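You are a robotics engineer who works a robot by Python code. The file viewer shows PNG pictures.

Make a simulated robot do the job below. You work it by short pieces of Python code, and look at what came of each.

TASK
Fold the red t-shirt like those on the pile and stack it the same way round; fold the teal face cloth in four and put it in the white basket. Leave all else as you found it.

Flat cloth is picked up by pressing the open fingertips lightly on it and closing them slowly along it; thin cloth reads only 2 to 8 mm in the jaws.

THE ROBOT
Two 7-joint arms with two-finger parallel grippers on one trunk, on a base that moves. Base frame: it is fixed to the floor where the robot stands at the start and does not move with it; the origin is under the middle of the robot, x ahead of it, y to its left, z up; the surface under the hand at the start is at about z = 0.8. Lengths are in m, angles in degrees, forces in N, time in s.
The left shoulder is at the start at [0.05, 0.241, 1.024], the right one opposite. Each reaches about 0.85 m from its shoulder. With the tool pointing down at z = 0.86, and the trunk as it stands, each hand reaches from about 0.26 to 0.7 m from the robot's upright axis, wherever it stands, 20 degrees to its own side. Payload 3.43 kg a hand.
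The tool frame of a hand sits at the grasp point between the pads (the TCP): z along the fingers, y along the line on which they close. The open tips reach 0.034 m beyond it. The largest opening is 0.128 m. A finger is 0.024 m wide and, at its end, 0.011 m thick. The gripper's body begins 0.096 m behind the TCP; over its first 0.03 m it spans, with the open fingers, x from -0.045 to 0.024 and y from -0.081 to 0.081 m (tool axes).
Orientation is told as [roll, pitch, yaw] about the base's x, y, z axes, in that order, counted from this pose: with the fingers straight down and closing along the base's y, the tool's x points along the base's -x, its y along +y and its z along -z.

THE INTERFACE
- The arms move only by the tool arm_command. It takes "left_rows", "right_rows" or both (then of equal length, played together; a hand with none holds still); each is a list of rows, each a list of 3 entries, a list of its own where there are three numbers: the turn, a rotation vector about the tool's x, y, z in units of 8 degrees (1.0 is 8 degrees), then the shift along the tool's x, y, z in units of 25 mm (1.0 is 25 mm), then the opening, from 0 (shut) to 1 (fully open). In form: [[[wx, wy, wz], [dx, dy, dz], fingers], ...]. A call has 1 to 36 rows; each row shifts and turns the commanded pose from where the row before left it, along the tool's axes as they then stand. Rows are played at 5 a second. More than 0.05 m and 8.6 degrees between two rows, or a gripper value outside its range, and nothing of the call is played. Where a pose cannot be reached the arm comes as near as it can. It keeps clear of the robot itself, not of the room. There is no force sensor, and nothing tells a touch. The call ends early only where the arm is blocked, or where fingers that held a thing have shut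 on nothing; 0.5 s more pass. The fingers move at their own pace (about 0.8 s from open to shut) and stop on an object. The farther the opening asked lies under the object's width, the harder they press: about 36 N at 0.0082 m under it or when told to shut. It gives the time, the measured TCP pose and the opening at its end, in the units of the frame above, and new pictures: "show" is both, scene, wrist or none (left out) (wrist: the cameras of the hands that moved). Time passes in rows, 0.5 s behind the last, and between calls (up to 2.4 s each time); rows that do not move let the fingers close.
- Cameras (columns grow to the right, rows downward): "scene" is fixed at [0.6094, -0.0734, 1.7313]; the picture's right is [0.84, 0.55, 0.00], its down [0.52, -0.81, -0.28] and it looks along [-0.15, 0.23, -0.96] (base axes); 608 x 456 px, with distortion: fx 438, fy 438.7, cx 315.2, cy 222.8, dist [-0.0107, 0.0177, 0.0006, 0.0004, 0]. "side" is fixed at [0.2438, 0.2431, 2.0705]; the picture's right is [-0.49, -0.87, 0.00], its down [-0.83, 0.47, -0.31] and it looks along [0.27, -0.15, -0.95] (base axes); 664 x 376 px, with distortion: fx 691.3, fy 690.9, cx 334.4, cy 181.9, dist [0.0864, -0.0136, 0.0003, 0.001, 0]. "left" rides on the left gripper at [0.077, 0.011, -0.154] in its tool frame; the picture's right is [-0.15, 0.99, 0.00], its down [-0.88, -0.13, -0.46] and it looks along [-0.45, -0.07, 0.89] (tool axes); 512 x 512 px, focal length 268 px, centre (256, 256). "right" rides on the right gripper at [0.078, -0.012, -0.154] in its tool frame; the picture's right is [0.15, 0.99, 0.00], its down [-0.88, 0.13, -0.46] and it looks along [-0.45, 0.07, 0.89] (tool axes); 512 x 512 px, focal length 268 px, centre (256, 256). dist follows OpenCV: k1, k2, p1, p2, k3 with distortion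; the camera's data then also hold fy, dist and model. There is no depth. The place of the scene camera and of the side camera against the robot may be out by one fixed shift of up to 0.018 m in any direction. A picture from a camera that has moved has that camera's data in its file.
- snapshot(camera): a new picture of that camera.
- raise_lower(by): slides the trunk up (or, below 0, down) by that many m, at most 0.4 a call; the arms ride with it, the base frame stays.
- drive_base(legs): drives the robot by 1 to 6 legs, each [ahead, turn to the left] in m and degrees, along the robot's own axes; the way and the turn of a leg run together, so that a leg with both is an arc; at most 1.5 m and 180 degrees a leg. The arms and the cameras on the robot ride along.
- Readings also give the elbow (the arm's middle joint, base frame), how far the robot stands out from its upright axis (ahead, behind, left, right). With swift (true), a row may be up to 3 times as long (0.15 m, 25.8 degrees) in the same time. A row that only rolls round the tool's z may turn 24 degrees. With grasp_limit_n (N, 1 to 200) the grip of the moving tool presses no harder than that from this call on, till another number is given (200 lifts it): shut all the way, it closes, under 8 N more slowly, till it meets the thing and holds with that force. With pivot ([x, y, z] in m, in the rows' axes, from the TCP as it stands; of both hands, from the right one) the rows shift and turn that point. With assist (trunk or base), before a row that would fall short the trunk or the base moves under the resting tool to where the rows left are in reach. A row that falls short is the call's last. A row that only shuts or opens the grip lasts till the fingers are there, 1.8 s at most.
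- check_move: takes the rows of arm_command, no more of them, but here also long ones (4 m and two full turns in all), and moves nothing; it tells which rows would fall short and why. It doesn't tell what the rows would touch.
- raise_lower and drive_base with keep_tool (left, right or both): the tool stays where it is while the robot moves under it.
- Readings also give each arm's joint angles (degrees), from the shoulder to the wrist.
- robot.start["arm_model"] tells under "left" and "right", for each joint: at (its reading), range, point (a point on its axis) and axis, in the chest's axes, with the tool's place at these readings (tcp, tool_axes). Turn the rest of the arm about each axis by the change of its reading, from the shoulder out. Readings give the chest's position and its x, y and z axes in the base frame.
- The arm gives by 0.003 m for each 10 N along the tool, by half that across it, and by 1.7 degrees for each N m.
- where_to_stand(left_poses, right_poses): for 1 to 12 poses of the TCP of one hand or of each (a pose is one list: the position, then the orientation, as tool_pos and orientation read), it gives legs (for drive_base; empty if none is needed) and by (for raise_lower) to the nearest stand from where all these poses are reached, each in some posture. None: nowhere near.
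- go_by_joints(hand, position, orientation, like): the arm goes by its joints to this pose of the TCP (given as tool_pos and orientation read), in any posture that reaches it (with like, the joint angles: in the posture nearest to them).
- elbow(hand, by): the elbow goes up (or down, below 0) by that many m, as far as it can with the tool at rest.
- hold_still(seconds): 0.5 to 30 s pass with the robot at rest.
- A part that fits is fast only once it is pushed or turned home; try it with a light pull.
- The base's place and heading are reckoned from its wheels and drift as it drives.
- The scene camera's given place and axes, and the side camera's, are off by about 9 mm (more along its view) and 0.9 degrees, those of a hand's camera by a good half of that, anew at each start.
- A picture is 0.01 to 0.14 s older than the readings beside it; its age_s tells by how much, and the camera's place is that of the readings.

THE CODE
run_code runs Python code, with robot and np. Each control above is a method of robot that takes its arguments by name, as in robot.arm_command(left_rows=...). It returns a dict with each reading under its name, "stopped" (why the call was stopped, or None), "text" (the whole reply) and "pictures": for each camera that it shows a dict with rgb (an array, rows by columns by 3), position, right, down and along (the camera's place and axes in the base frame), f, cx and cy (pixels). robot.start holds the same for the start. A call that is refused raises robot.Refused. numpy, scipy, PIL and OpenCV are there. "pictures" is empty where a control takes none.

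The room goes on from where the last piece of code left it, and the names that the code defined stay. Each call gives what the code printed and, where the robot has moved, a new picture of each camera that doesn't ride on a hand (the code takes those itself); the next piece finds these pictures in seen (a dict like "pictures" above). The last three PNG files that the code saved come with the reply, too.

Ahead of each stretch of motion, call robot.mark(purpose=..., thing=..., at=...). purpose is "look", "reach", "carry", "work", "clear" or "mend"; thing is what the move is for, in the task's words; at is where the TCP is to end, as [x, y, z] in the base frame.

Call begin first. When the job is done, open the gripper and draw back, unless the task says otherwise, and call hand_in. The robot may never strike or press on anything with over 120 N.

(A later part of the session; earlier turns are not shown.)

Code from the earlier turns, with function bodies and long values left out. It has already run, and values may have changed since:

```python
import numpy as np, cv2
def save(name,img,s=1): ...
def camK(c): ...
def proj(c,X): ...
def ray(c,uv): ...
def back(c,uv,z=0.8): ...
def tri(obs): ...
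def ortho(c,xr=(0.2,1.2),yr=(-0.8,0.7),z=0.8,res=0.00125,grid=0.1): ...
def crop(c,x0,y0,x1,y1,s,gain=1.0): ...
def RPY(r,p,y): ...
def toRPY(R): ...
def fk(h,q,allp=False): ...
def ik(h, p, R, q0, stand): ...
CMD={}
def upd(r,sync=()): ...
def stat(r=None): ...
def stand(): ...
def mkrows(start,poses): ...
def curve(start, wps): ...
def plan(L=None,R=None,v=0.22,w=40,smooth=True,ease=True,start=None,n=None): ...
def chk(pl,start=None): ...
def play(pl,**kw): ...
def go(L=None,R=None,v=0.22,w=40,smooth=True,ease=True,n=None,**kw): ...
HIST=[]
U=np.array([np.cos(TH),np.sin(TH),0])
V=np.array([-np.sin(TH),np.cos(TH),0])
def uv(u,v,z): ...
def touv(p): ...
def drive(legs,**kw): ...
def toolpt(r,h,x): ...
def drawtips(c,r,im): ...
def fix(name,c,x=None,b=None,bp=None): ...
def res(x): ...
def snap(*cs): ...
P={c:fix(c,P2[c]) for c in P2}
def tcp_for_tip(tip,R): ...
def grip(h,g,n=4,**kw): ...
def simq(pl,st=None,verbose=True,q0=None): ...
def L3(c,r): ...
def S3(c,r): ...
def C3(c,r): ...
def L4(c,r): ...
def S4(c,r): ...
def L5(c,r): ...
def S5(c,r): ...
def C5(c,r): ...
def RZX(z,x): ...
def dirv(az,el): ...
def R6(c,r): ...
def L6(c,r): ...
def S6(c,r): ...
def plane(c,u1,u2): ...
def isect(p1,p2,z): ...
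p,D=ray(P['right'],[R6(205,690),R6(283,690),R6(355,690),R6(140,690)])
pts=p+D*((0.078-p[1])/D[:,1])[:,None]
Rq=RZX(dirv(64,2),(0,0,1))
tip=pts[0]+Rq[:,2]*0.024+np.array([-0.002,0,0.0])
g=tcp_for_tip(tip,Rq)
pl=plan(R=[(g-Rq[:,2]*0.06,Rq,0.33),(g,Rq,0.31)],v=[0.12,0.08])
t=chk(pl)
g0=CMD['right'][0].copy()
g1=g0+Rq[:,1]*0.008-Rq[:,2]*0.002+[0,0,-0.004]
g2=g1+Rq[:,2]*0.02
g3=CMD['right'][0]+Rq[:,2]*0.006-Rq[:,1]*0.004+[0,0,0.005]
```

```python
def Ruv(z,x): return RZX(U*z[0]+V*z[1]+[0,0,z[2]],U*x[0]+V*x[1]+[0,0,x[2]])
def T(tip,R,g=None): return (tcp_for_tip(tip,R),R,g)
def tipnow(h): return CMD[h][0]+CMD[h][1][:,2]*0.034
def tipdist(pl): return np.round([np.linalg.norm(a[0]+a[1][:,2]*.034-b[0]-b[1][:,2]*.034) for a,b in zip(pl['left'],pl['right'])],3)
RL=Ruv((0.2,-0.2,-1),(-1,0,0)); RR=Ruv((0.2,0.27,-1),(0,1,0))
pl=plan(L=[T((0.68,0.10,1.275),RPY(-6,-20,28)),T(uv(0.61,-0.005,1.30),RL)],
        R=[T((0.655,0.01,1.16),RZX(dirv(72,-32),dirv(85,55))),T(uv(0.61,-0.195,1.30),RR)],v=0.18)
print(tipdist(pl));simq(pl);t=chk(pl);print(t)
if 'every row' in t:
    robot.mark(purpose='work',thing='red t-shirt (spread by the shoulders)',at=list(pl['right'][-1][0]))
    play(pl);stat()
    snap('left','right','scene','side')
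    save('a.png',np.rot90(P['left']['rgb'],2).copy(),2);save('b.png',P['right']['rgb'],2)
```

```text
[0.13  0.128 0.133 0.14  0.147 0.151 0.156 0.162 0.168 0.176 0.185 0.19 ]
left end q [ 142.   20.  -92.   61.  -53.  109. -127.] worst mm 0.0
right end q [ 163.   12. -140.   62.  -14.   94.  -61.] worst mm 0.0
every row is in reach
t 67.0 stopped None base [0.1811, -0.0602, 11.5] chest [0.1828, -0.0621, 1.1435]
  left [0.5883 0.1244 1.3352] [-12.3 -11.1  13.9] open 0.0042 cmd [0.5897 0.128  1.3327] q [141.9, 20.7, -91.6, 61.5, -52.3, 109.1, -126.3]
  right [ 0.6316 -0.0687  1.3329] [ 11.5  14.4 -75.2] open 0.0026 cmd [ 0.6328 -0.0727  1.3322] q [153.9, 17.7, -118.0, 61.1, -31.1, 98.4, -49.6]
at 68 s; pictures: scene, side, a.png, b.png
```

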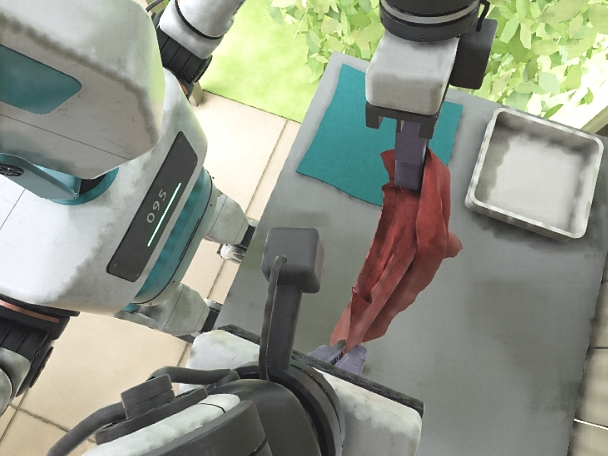

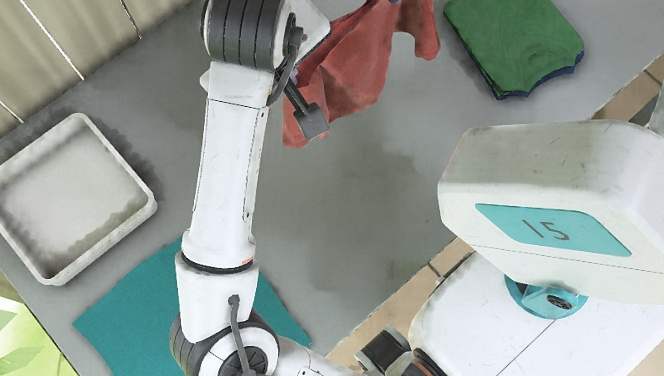

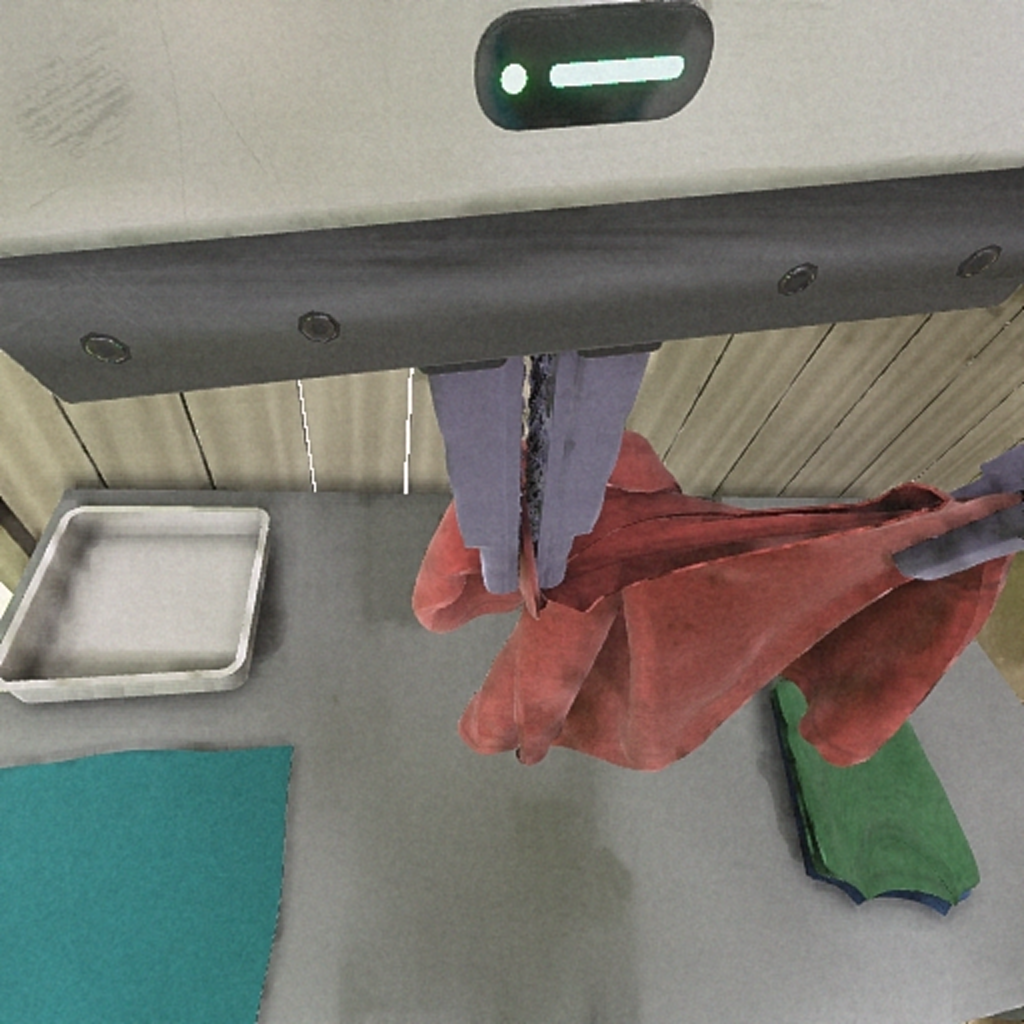

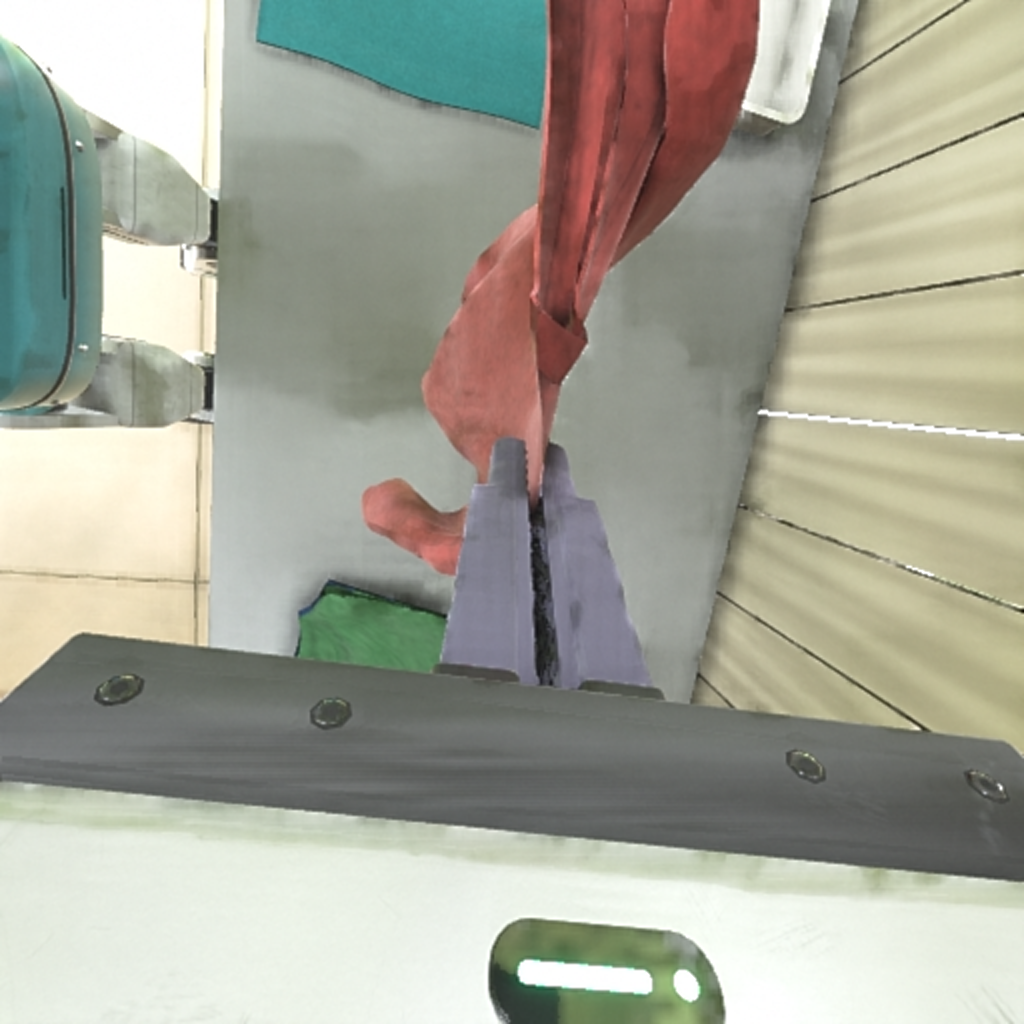

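```python
def RLf(f): return Ruv((f,-0.2,-1),(-1,0,0))
def RRf(f): return Ruv((f,0.27,-1),(0,1,0))
path=[(0.53,1.31,0.2),(0.445,1.29,0.1),(0.47,1.21,0.05),(0.60,1.05,0.05),(0.76,0.90,0.2),(0.865,0.825,0.36)]
pl=plan(L=[T(uv(u,-0.025,z),RLf(f)) for u,z,f in path],R=[T(uv(u,-0.193,z),RRf(f)) for u,z,f in path],v=0.24)
print(len(pl['left']),tipdist(pl));Q=simq(pl);print(np.round(Q['left'][::3]));t=chk(pl);print(t)
```

```text
22 [0.183 0.172 0.167 0.167 0.168 0.168 0.168 0.168 0.168 0.168 0.168 0.168
 0.168 0.168 0.168 0.168 0.168 0.168 0.168 0.168 0.168 0.168]
left end q [  91.   10. -111.   47.  -78.   54. -141.] worst mm 0.0
right end q [  97.   10. -128.   47.  -53.   45.  -67.] worst mm 0.0
[[ 143.   20.  -91.   63.  -51.  110. -124.]
 [ 151.   27.  -86.   82.  -38.  108. -106.]
 [ 144.   33.  -89.   99.  -39.   98. -103.]
 [ 133.   35.  -96.  105.  -50.   88. -108.]
 [ 122.   32. -103.   99.  -61.   79. -115.]
 [ 113.   28. -108.   89.  -71.   70. -122.]
 [ 102.   20. -111.   71.  -76.   61. -130.]
 [  91.   10. -111.   47.  -78.   54. -141.]]
every row is in reach
at 71 s; pictures: scene, side
```

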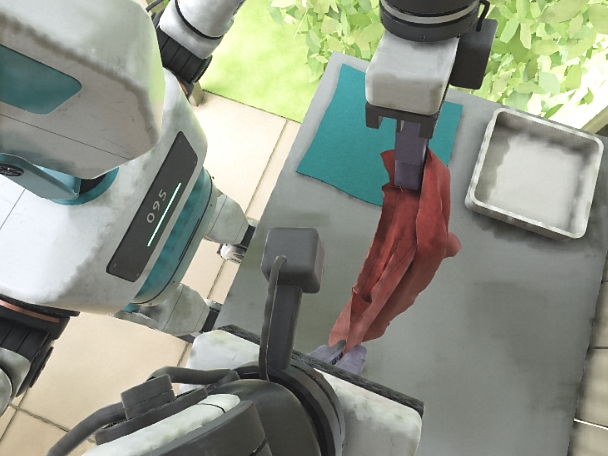

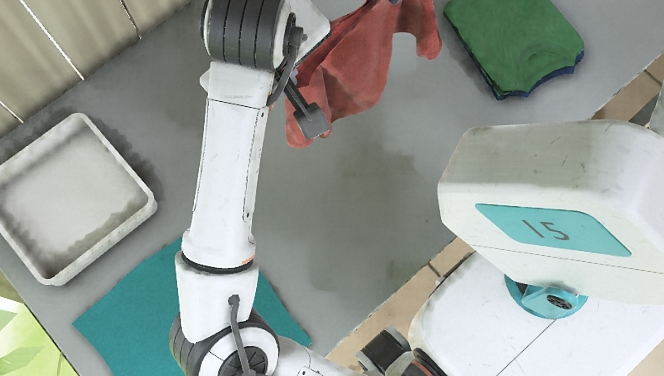

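```python
robot.mark(purpose='work',thing='red t-shirt (lay it out face down)',at=list(pl['right'][-1][0]))
play(pl);stat()
snap('left','right','scene','side')
def orthoT(c,ur=(0.3,1.05),vr=(-0.55,0.35),z=0.803,res=0.001,grid=0.1,gain=1.0):
    c2=dict(c);M=np.array([U,V,[0,0,1]])
    for k in ('position','right','down','along'): c2[k]=M@np.array(c[k])
    if gain!=1: c2['rgb']=np.clip(c['rgb'].astype(float)*gain,0,255).astype(np.uint8)
    return ortho(c2,ur,vr,z,res,grid)
save('a.png',np.hstack([orthoT(P['scene']),orthoT(P['side'])]))
save('b.png',np.hstack([np.rot90(P['left']['rgb'],2),P['right']['rgb']]).copy(),1.5)
```

```text
t 75.6 stopped None base [0.1811, -0.0602, 11.5] chest [0.1827, -0.0621, 1.143]
  left [0.8376 0.1602 0.8588] [-12.3 -18.9  16.2] open 0.0042 cmd [0.8386 0.1607 0.8564] q [91.9, 11.7, -111.2, 49.1, -77.4, 53.4, -140.8]
  right [ 0.8766 -0.0175  0.8566] [ 20.   13.1 -73.3] open 0.0026 cmd [ 0.8771 -0.0179  0.856 ] q [93.2, 11.7, -116.7, 47.1, -66.4, 49.9, -62.8]
at 76 s; pictures: scene, side, a.png, b.png
```

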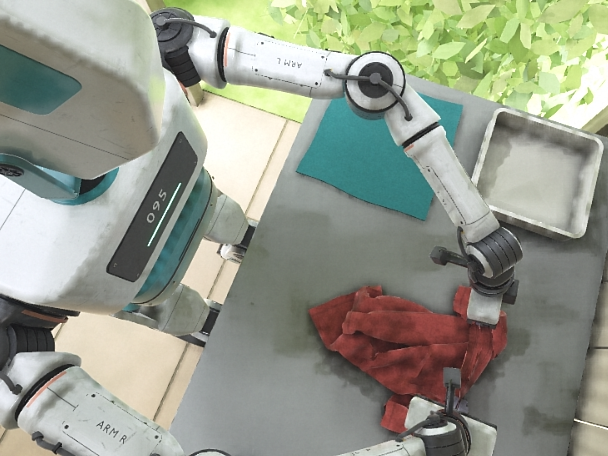

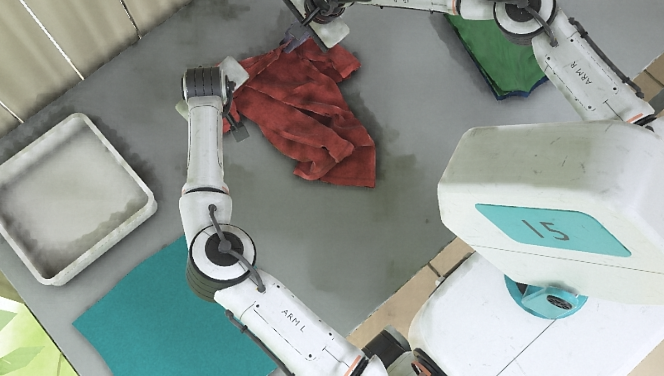

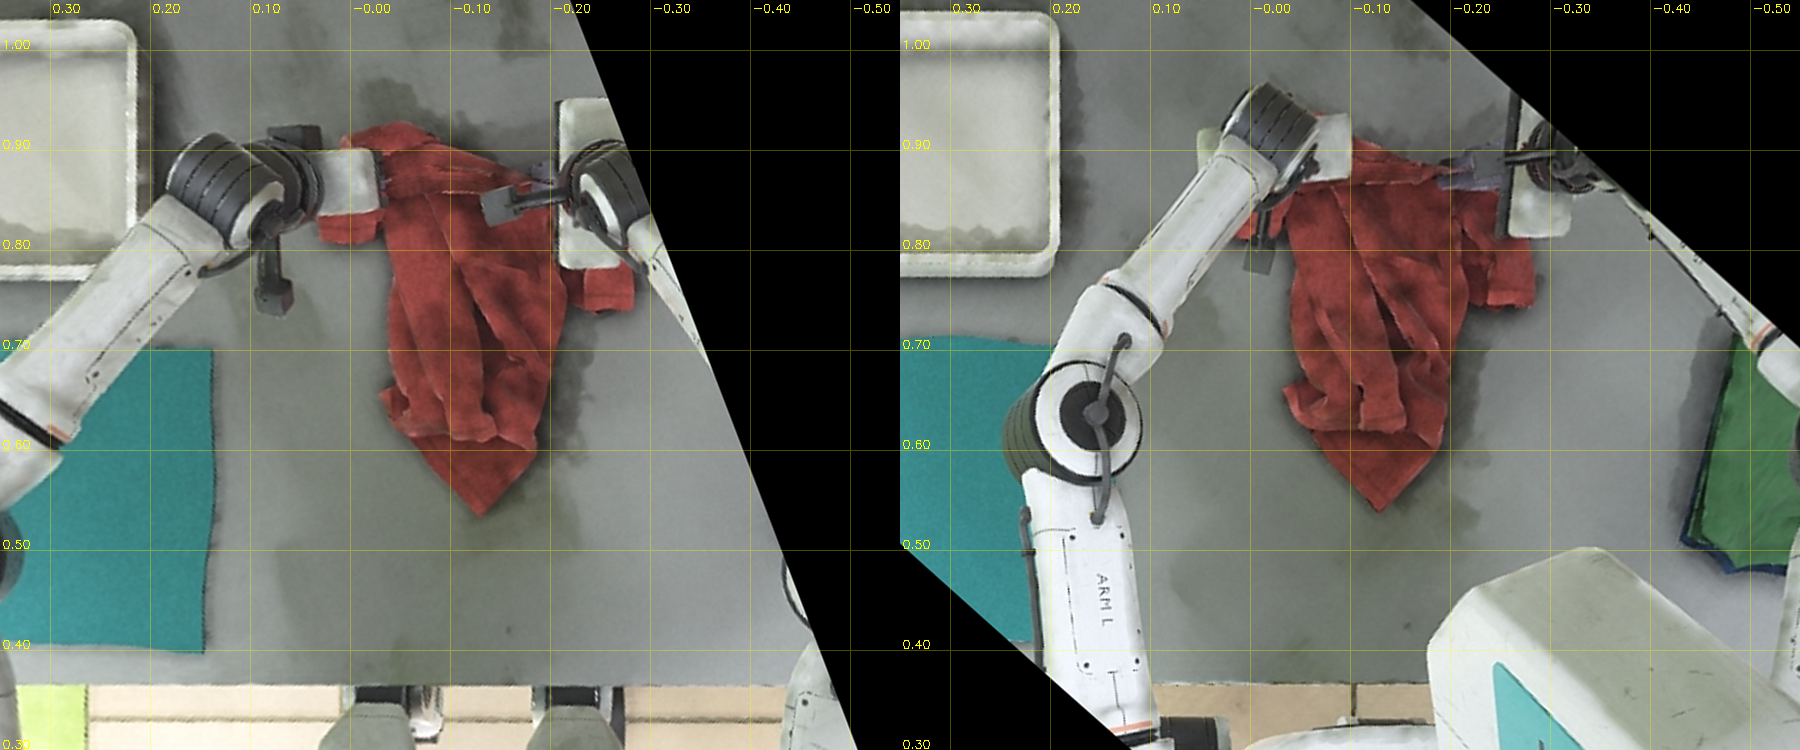

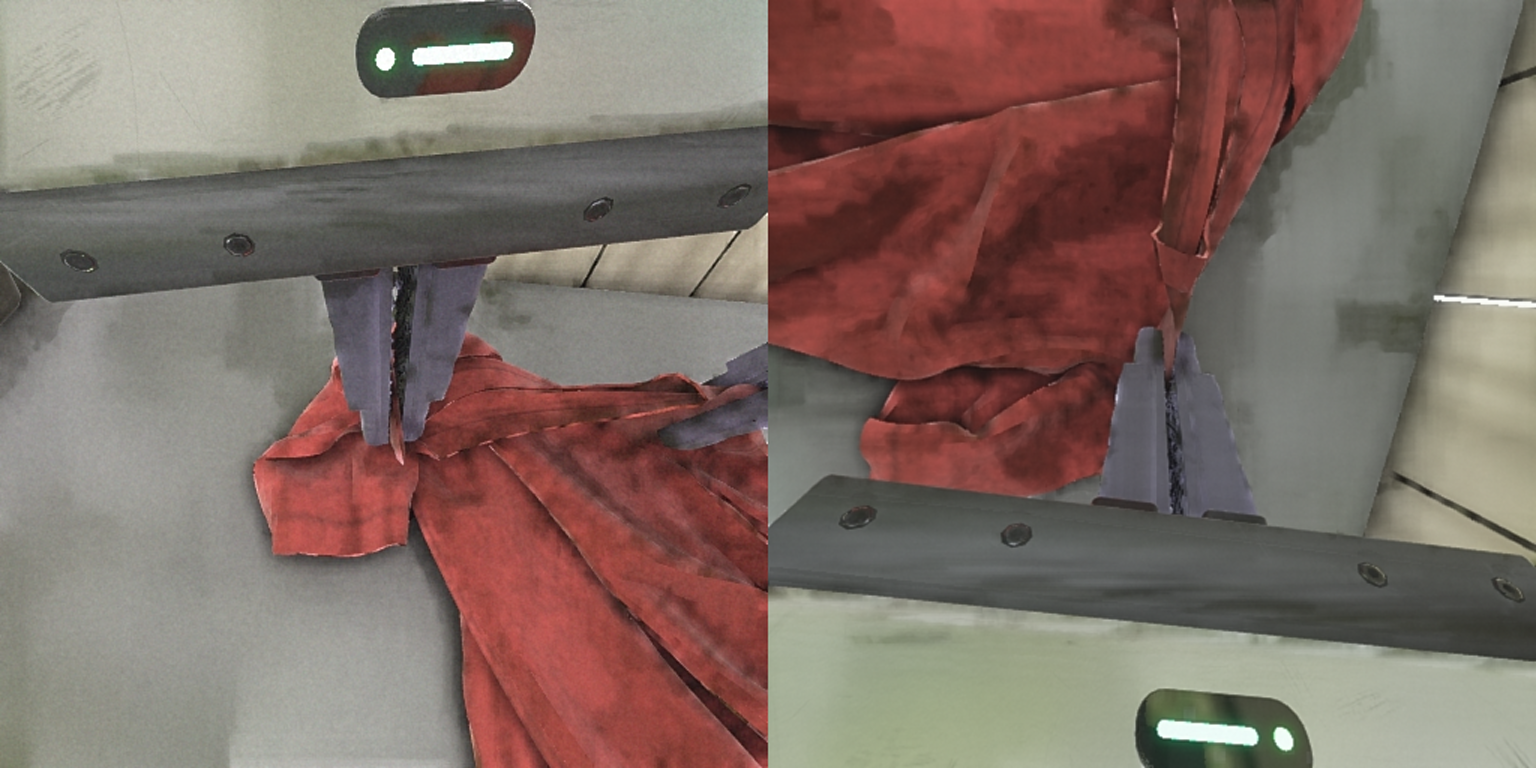

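```python
P8=dict(P)
H7={c:fix(c,raw) for c,raw,r in HIST[-8:-4]}
save('a.png',np.hstack([orthoT(P['scene'],(0.5,0.95),(-0.32,0.06),0.81,0.0005,0,1.7),orthoT(P['side'],(0.5,0.95),(-0.32,0.06),0.81,0.0005,0,1.7)]))
save('b.png',np.rot90(crop(H7['left'],0,110,320,310,4,1.4),2).copy())
save('c.png',crop(H7['side'],260,0,460,160,6,1.3))
```

```text
at 76 s; pictures: a.png, b.png, c.png
```

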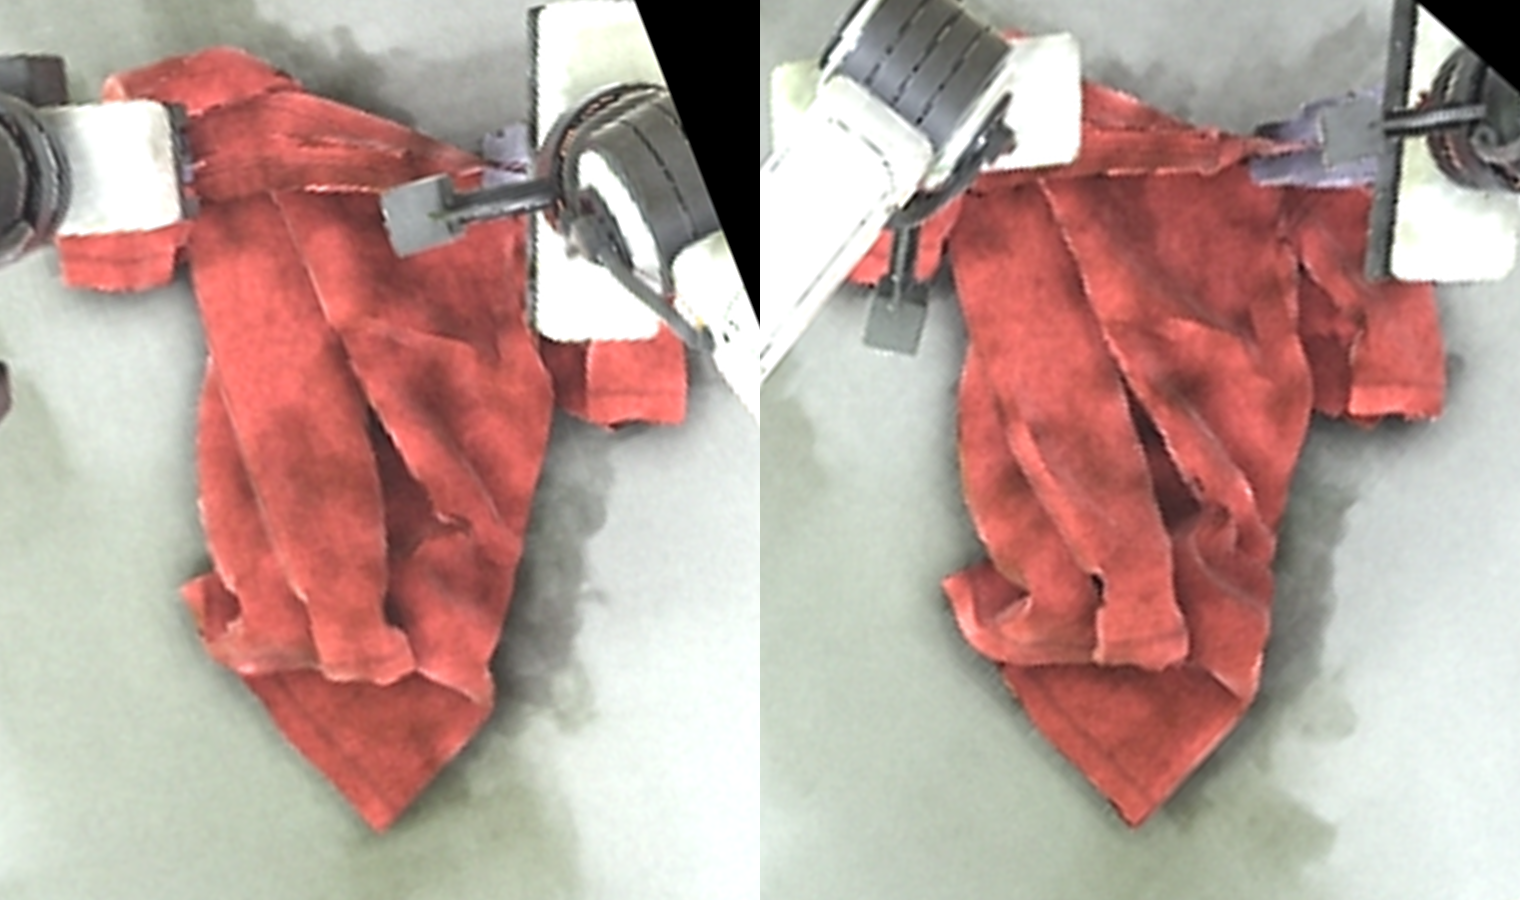

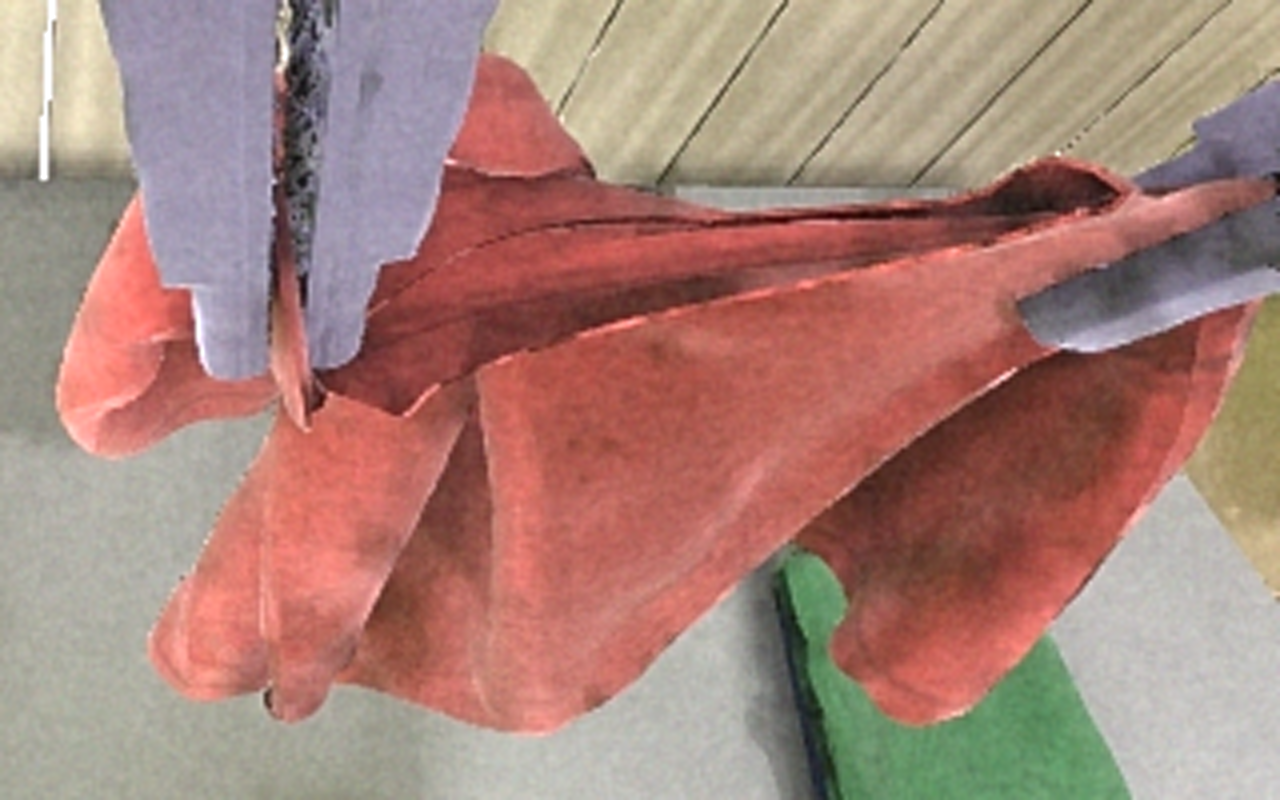

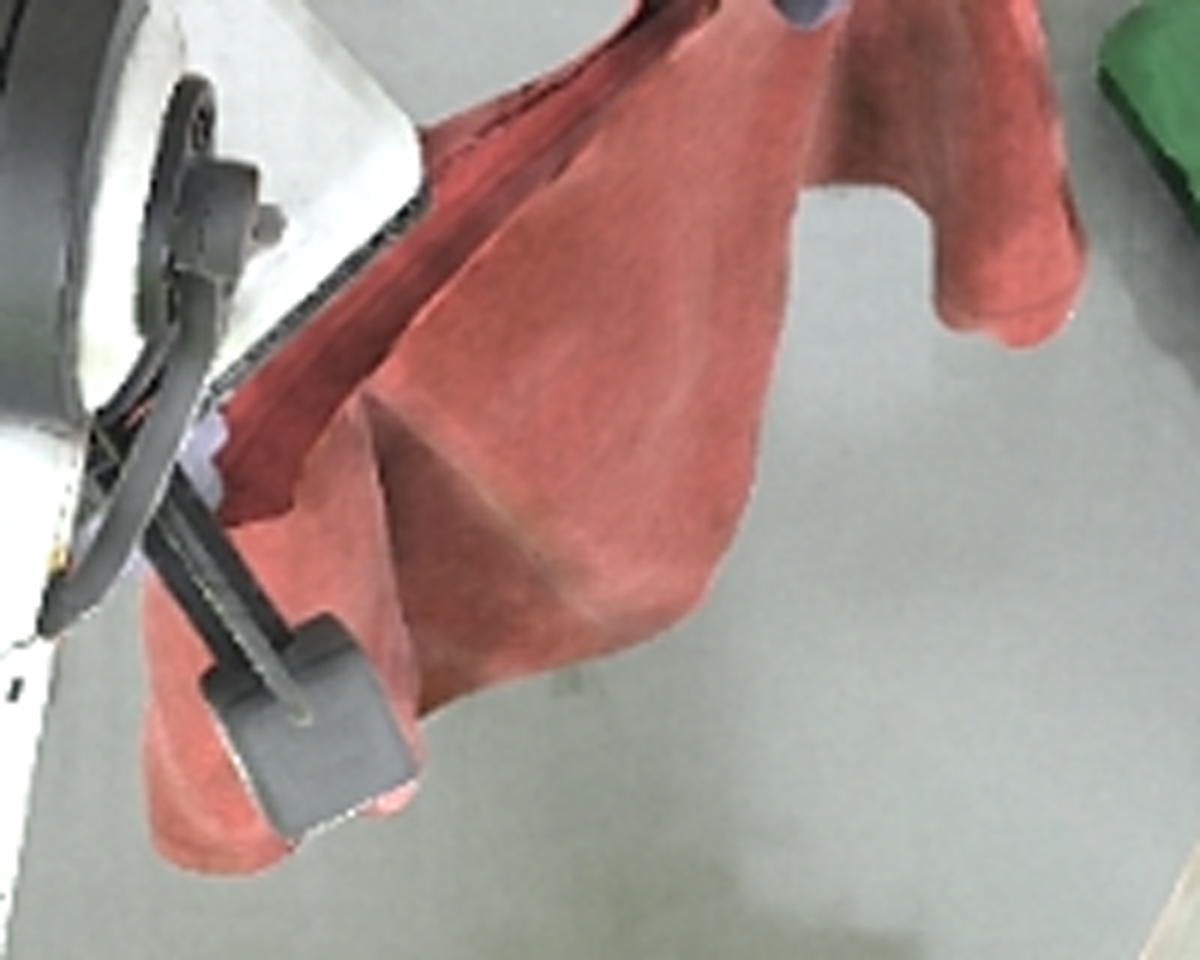

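```python
def L7(c,r): return ((1279-c)/4,110+(799-r)/4)
def S7(c,r): return (260+c/6,r/6)
for n,a,b in (('hemL',(215,697),(215,872)),('hemM',(505,732),(625,645)),('lobe',(295,720),(385,812)),('cuff',(925,722),(1020,347)),('pleat top',(475,370),(365,390)),('collar',(403,413),(293,512))):
    X,e=tri([(H7['left'],L7(*a)),(H7['side'],S7(*b))]);print(n,np.round(touv(X),3),np.round(e,4))
def O(c,r,ur=0.95,vr=0.06,res=.0005,z=0.81): return uv(ur-r*res,vr-c*res,z)
for n,a,b in (('hem corner',(383,828),(1132-760,826)),('left tip',(182,587),(944-760,580)),('flap',(412,668),(1187-760,655)),('right bend',(493,705),(1255-760,700)),('cuffR',(685,420),(1443-760,415))):
    X,e=tri([(P['scene'],proj(P['scene'],O(*a))),(P['side'],proj(P['side'],O(*b)))]);print(n,np.round(touv(X),3),np.round(e,4))
```

```text
hemL [ 0.577 -0.005  1.176] [0.0078 0.0078]
hemM [ 0.577 -0.126  1.101] [0.0041 0.0041]
lobe [ 0.582 -0.049  1.117] [0.0011 0.0011]
cuff [ 0.552 -0.228  1.165] [0.0035 0.0035]
pleat top [ 0.619 -0.075  1.253] [0.0047 0.0047]
collar [ 0.59  -0.035  1.291] [0.0018 0.0018]
hem corner [ 0.537 -0.13   0.801] [0.0021 0.0021]
left tip [ 0.657 -0.032  0.817] [0.0013 0.0013]
flap [ 0.615 -0.147  0.835] [0.0005 0.0005]
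right bend [ 0.598 -0.186  0.816] [0.0007 0.0007]
cuffR [ 0.741 -0.282  0.812] [0.0013 0.0013]
at 76 s; pictures: none, as the robot has not moved
```

```python
def enh(im,lo=15,hi=190,g=0.8):
    r=im[...,0].astype(float);r=np.clip((r-lo)/(hi-lo),0,1)**g
    o=np.clip((im.astype(float)-lo)/(hi-lo),0,1)**g
    return (o*255).astype(np.uint8)
save('a.png',enh(crop(P['right'],0,0,420,340,3.5)))
save('b.png',np.rot90(enh(crop(P['left'],0,0,360,300,4)),2).copy())
save('c.png',enh(crop(H7['scene'],320,130,480,370,5)))
```

```text
at 76 s; pictures: a.png, b.png, c.png
```

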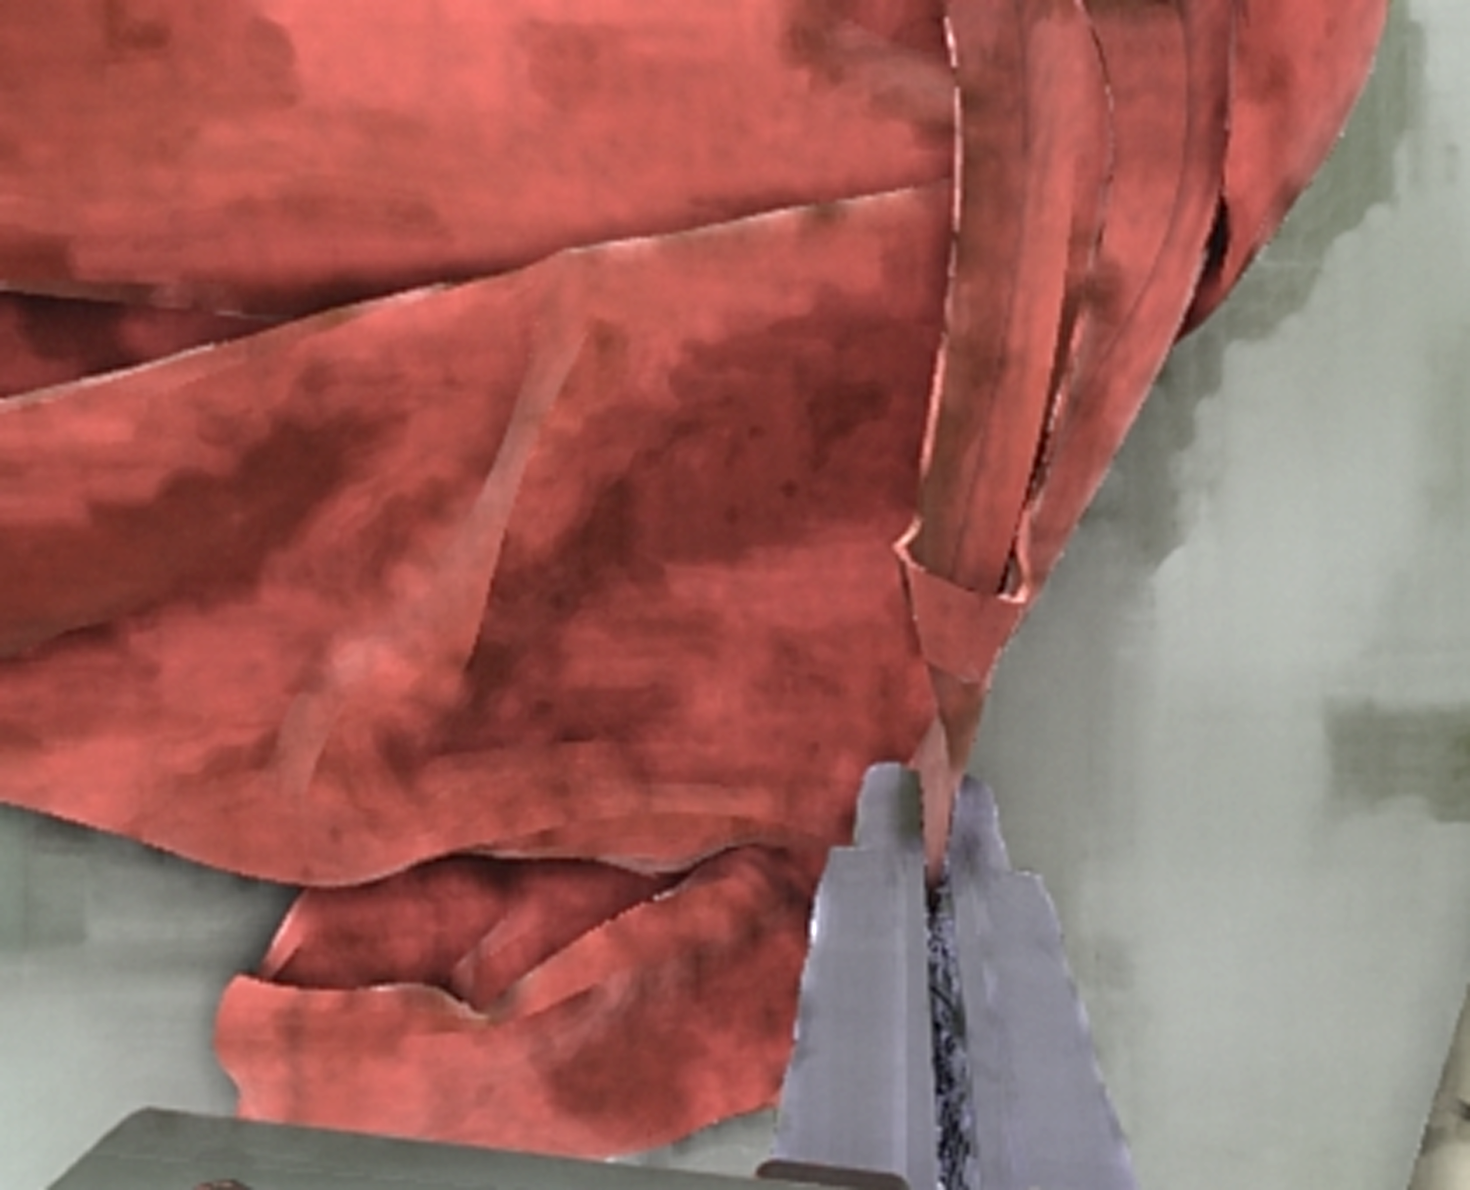

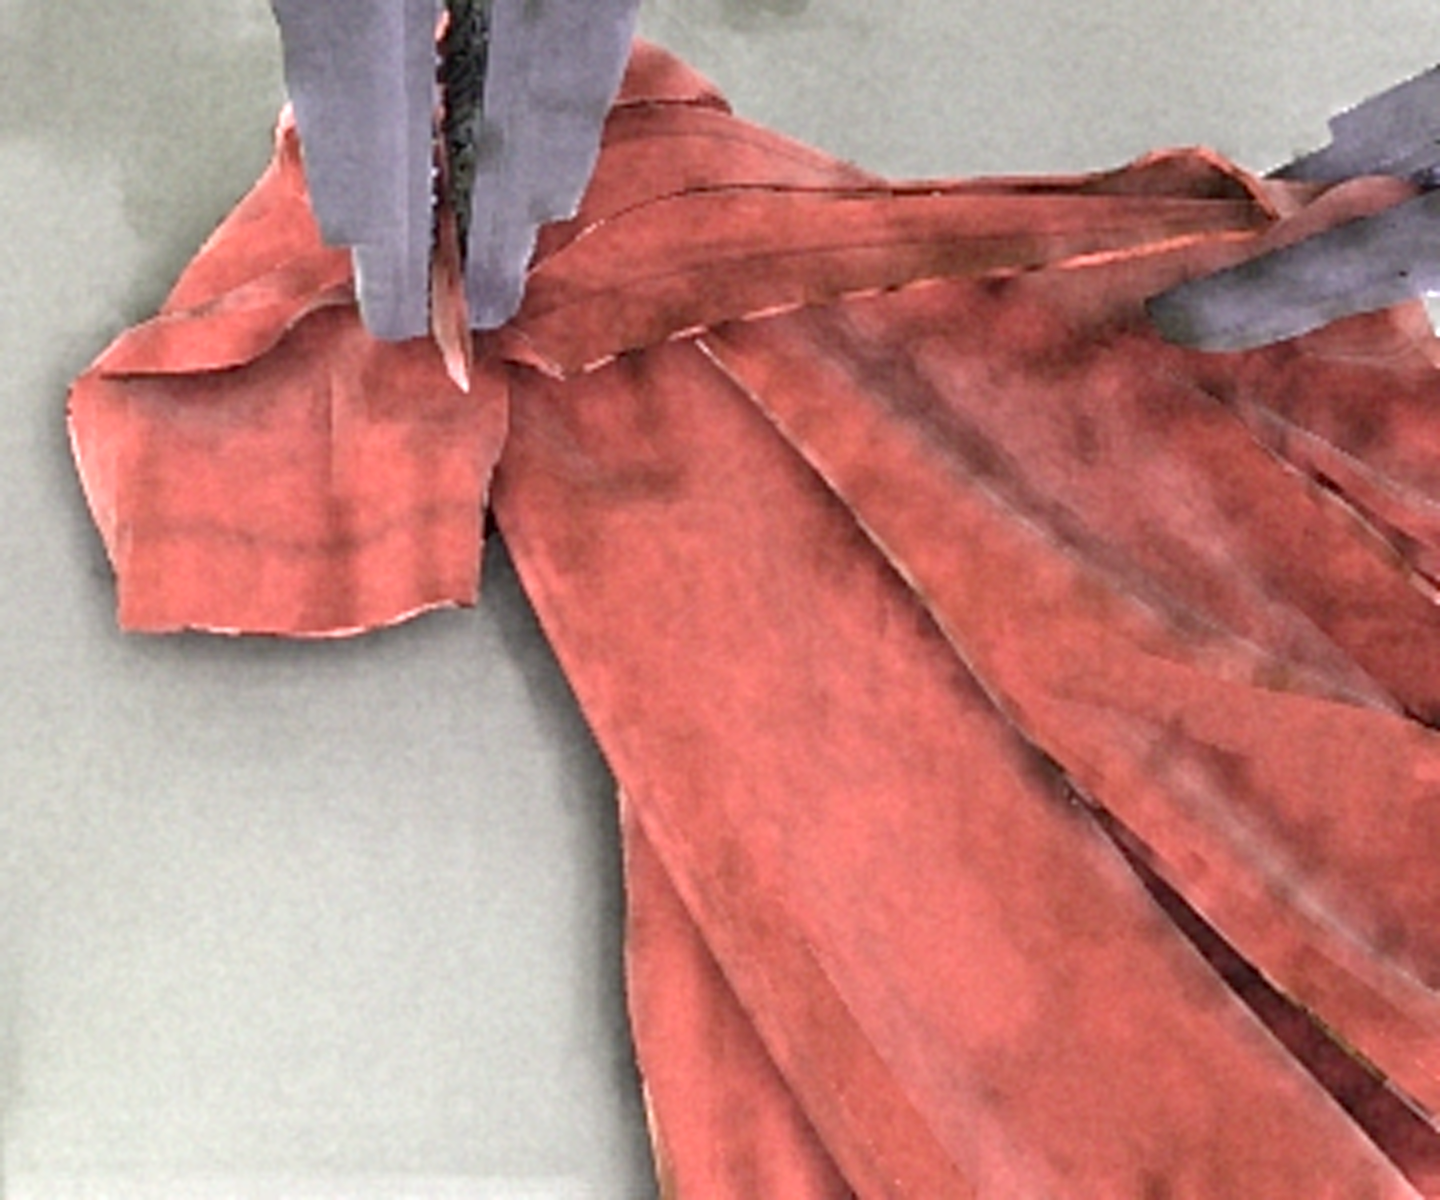

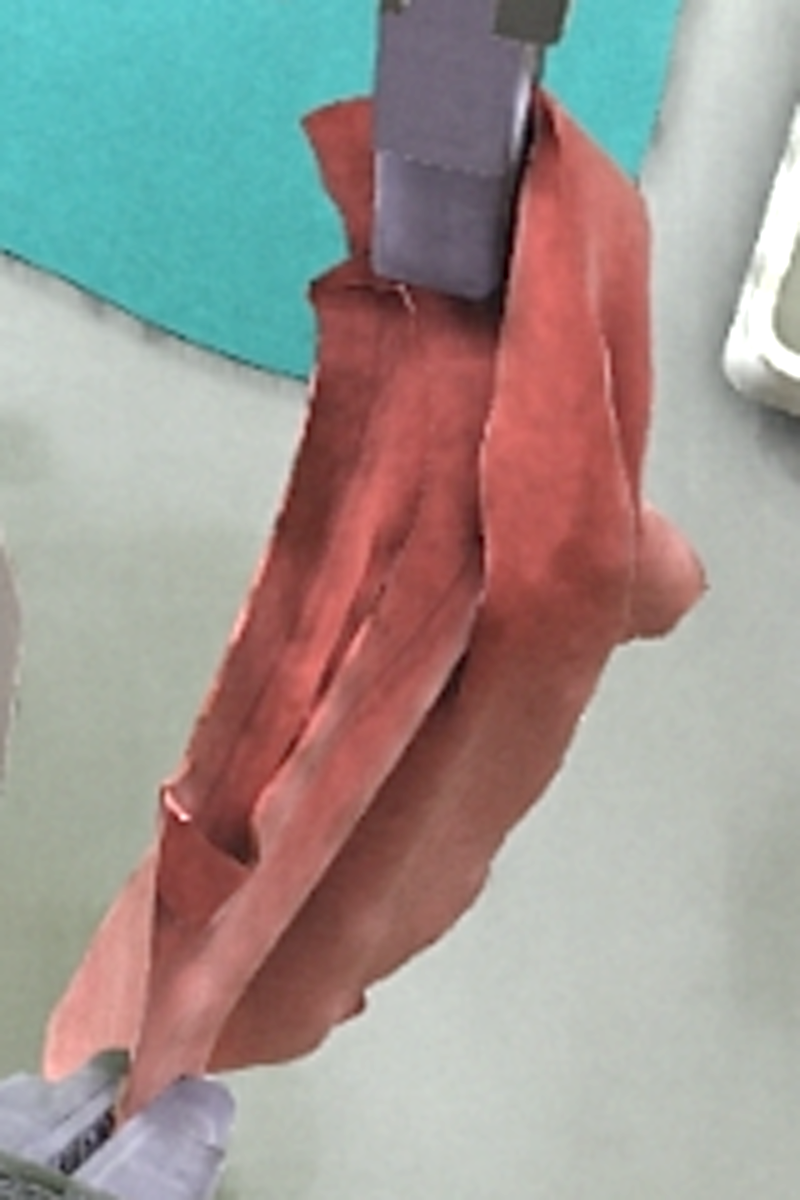

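```python
def RY(yaw,pitch=0,roll=0): return RPY(roll,pitch,yaw+12.1)
robot.mark(purpose='clear',thing='shoulders of the red t-shirt',at=list(CMD['right'][0]+[0,0,.06]))
grip(['left','right'],0.3,1)
wL=[T(tipnow('left')+[-0.005,0.01,0.06],None or CMD['left'][1],0.35),T(uv(0.665,0.06,0.91),RY(0,-5,-8),0.4)]
wR=[T(tipnow('right')+[0,-0.005,0.06],CMD['right'][1],0.35),T(uv(0.555,-0.15,0.885),RY(-43),0.4)]
pl=plan(L=wL,R=wR,v=0.22);simq(pl);t=chk(pl);print(t)
if 'every row' in t:
    robot.mark(purpose='reach',thing='hem corners of the red t-shirt',at=list(uv(0.555,-0.135,0.835)))
    play(pl);stat()
    snap('left','right','scene','side')
    save('a.png',np.hstack([orthoT(P['scene']),orthoT(P['side'])]))
    save('b.png',np.rot90(enh(P['left']['rgb']),2).copy(),2);save('c.png',np.rot90(enh(P['right']['rgb']),2).copy(),2)
```

```text
left end q [ 112.   40. -113.   99.  -74.   70. -126.] worst mm 0.0
right end q [ 117.   18. -117.  108.  -70.   66.  -58.] worst mm 0.0
every row is in reach
t 80.1 stopped None base [0.1811, -0.0602, 11.5] chest [0.1829, -0.0621, 1.144]
  left [0.6328 0.2022 0.9444] [-8.  -5.2 12.3] open 0.0512 cmd [0.6338 0.2021 0.9435] q [112.3, 40.9, -113.8, 99.7, -74.4, 69.3, -125.7]
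  right [ 0.5744 -0.031   0.9196] [  0.   -0.3 -30.8] open 0.0515 cmd [ 0.5741 -0.0303  0.919 ] q [117.9, 16.5, -118.4, 107.9, -68.6, 64.9, -58.1]
at 80 s; pictures: scene, side, a.png, b.png, c.png
```

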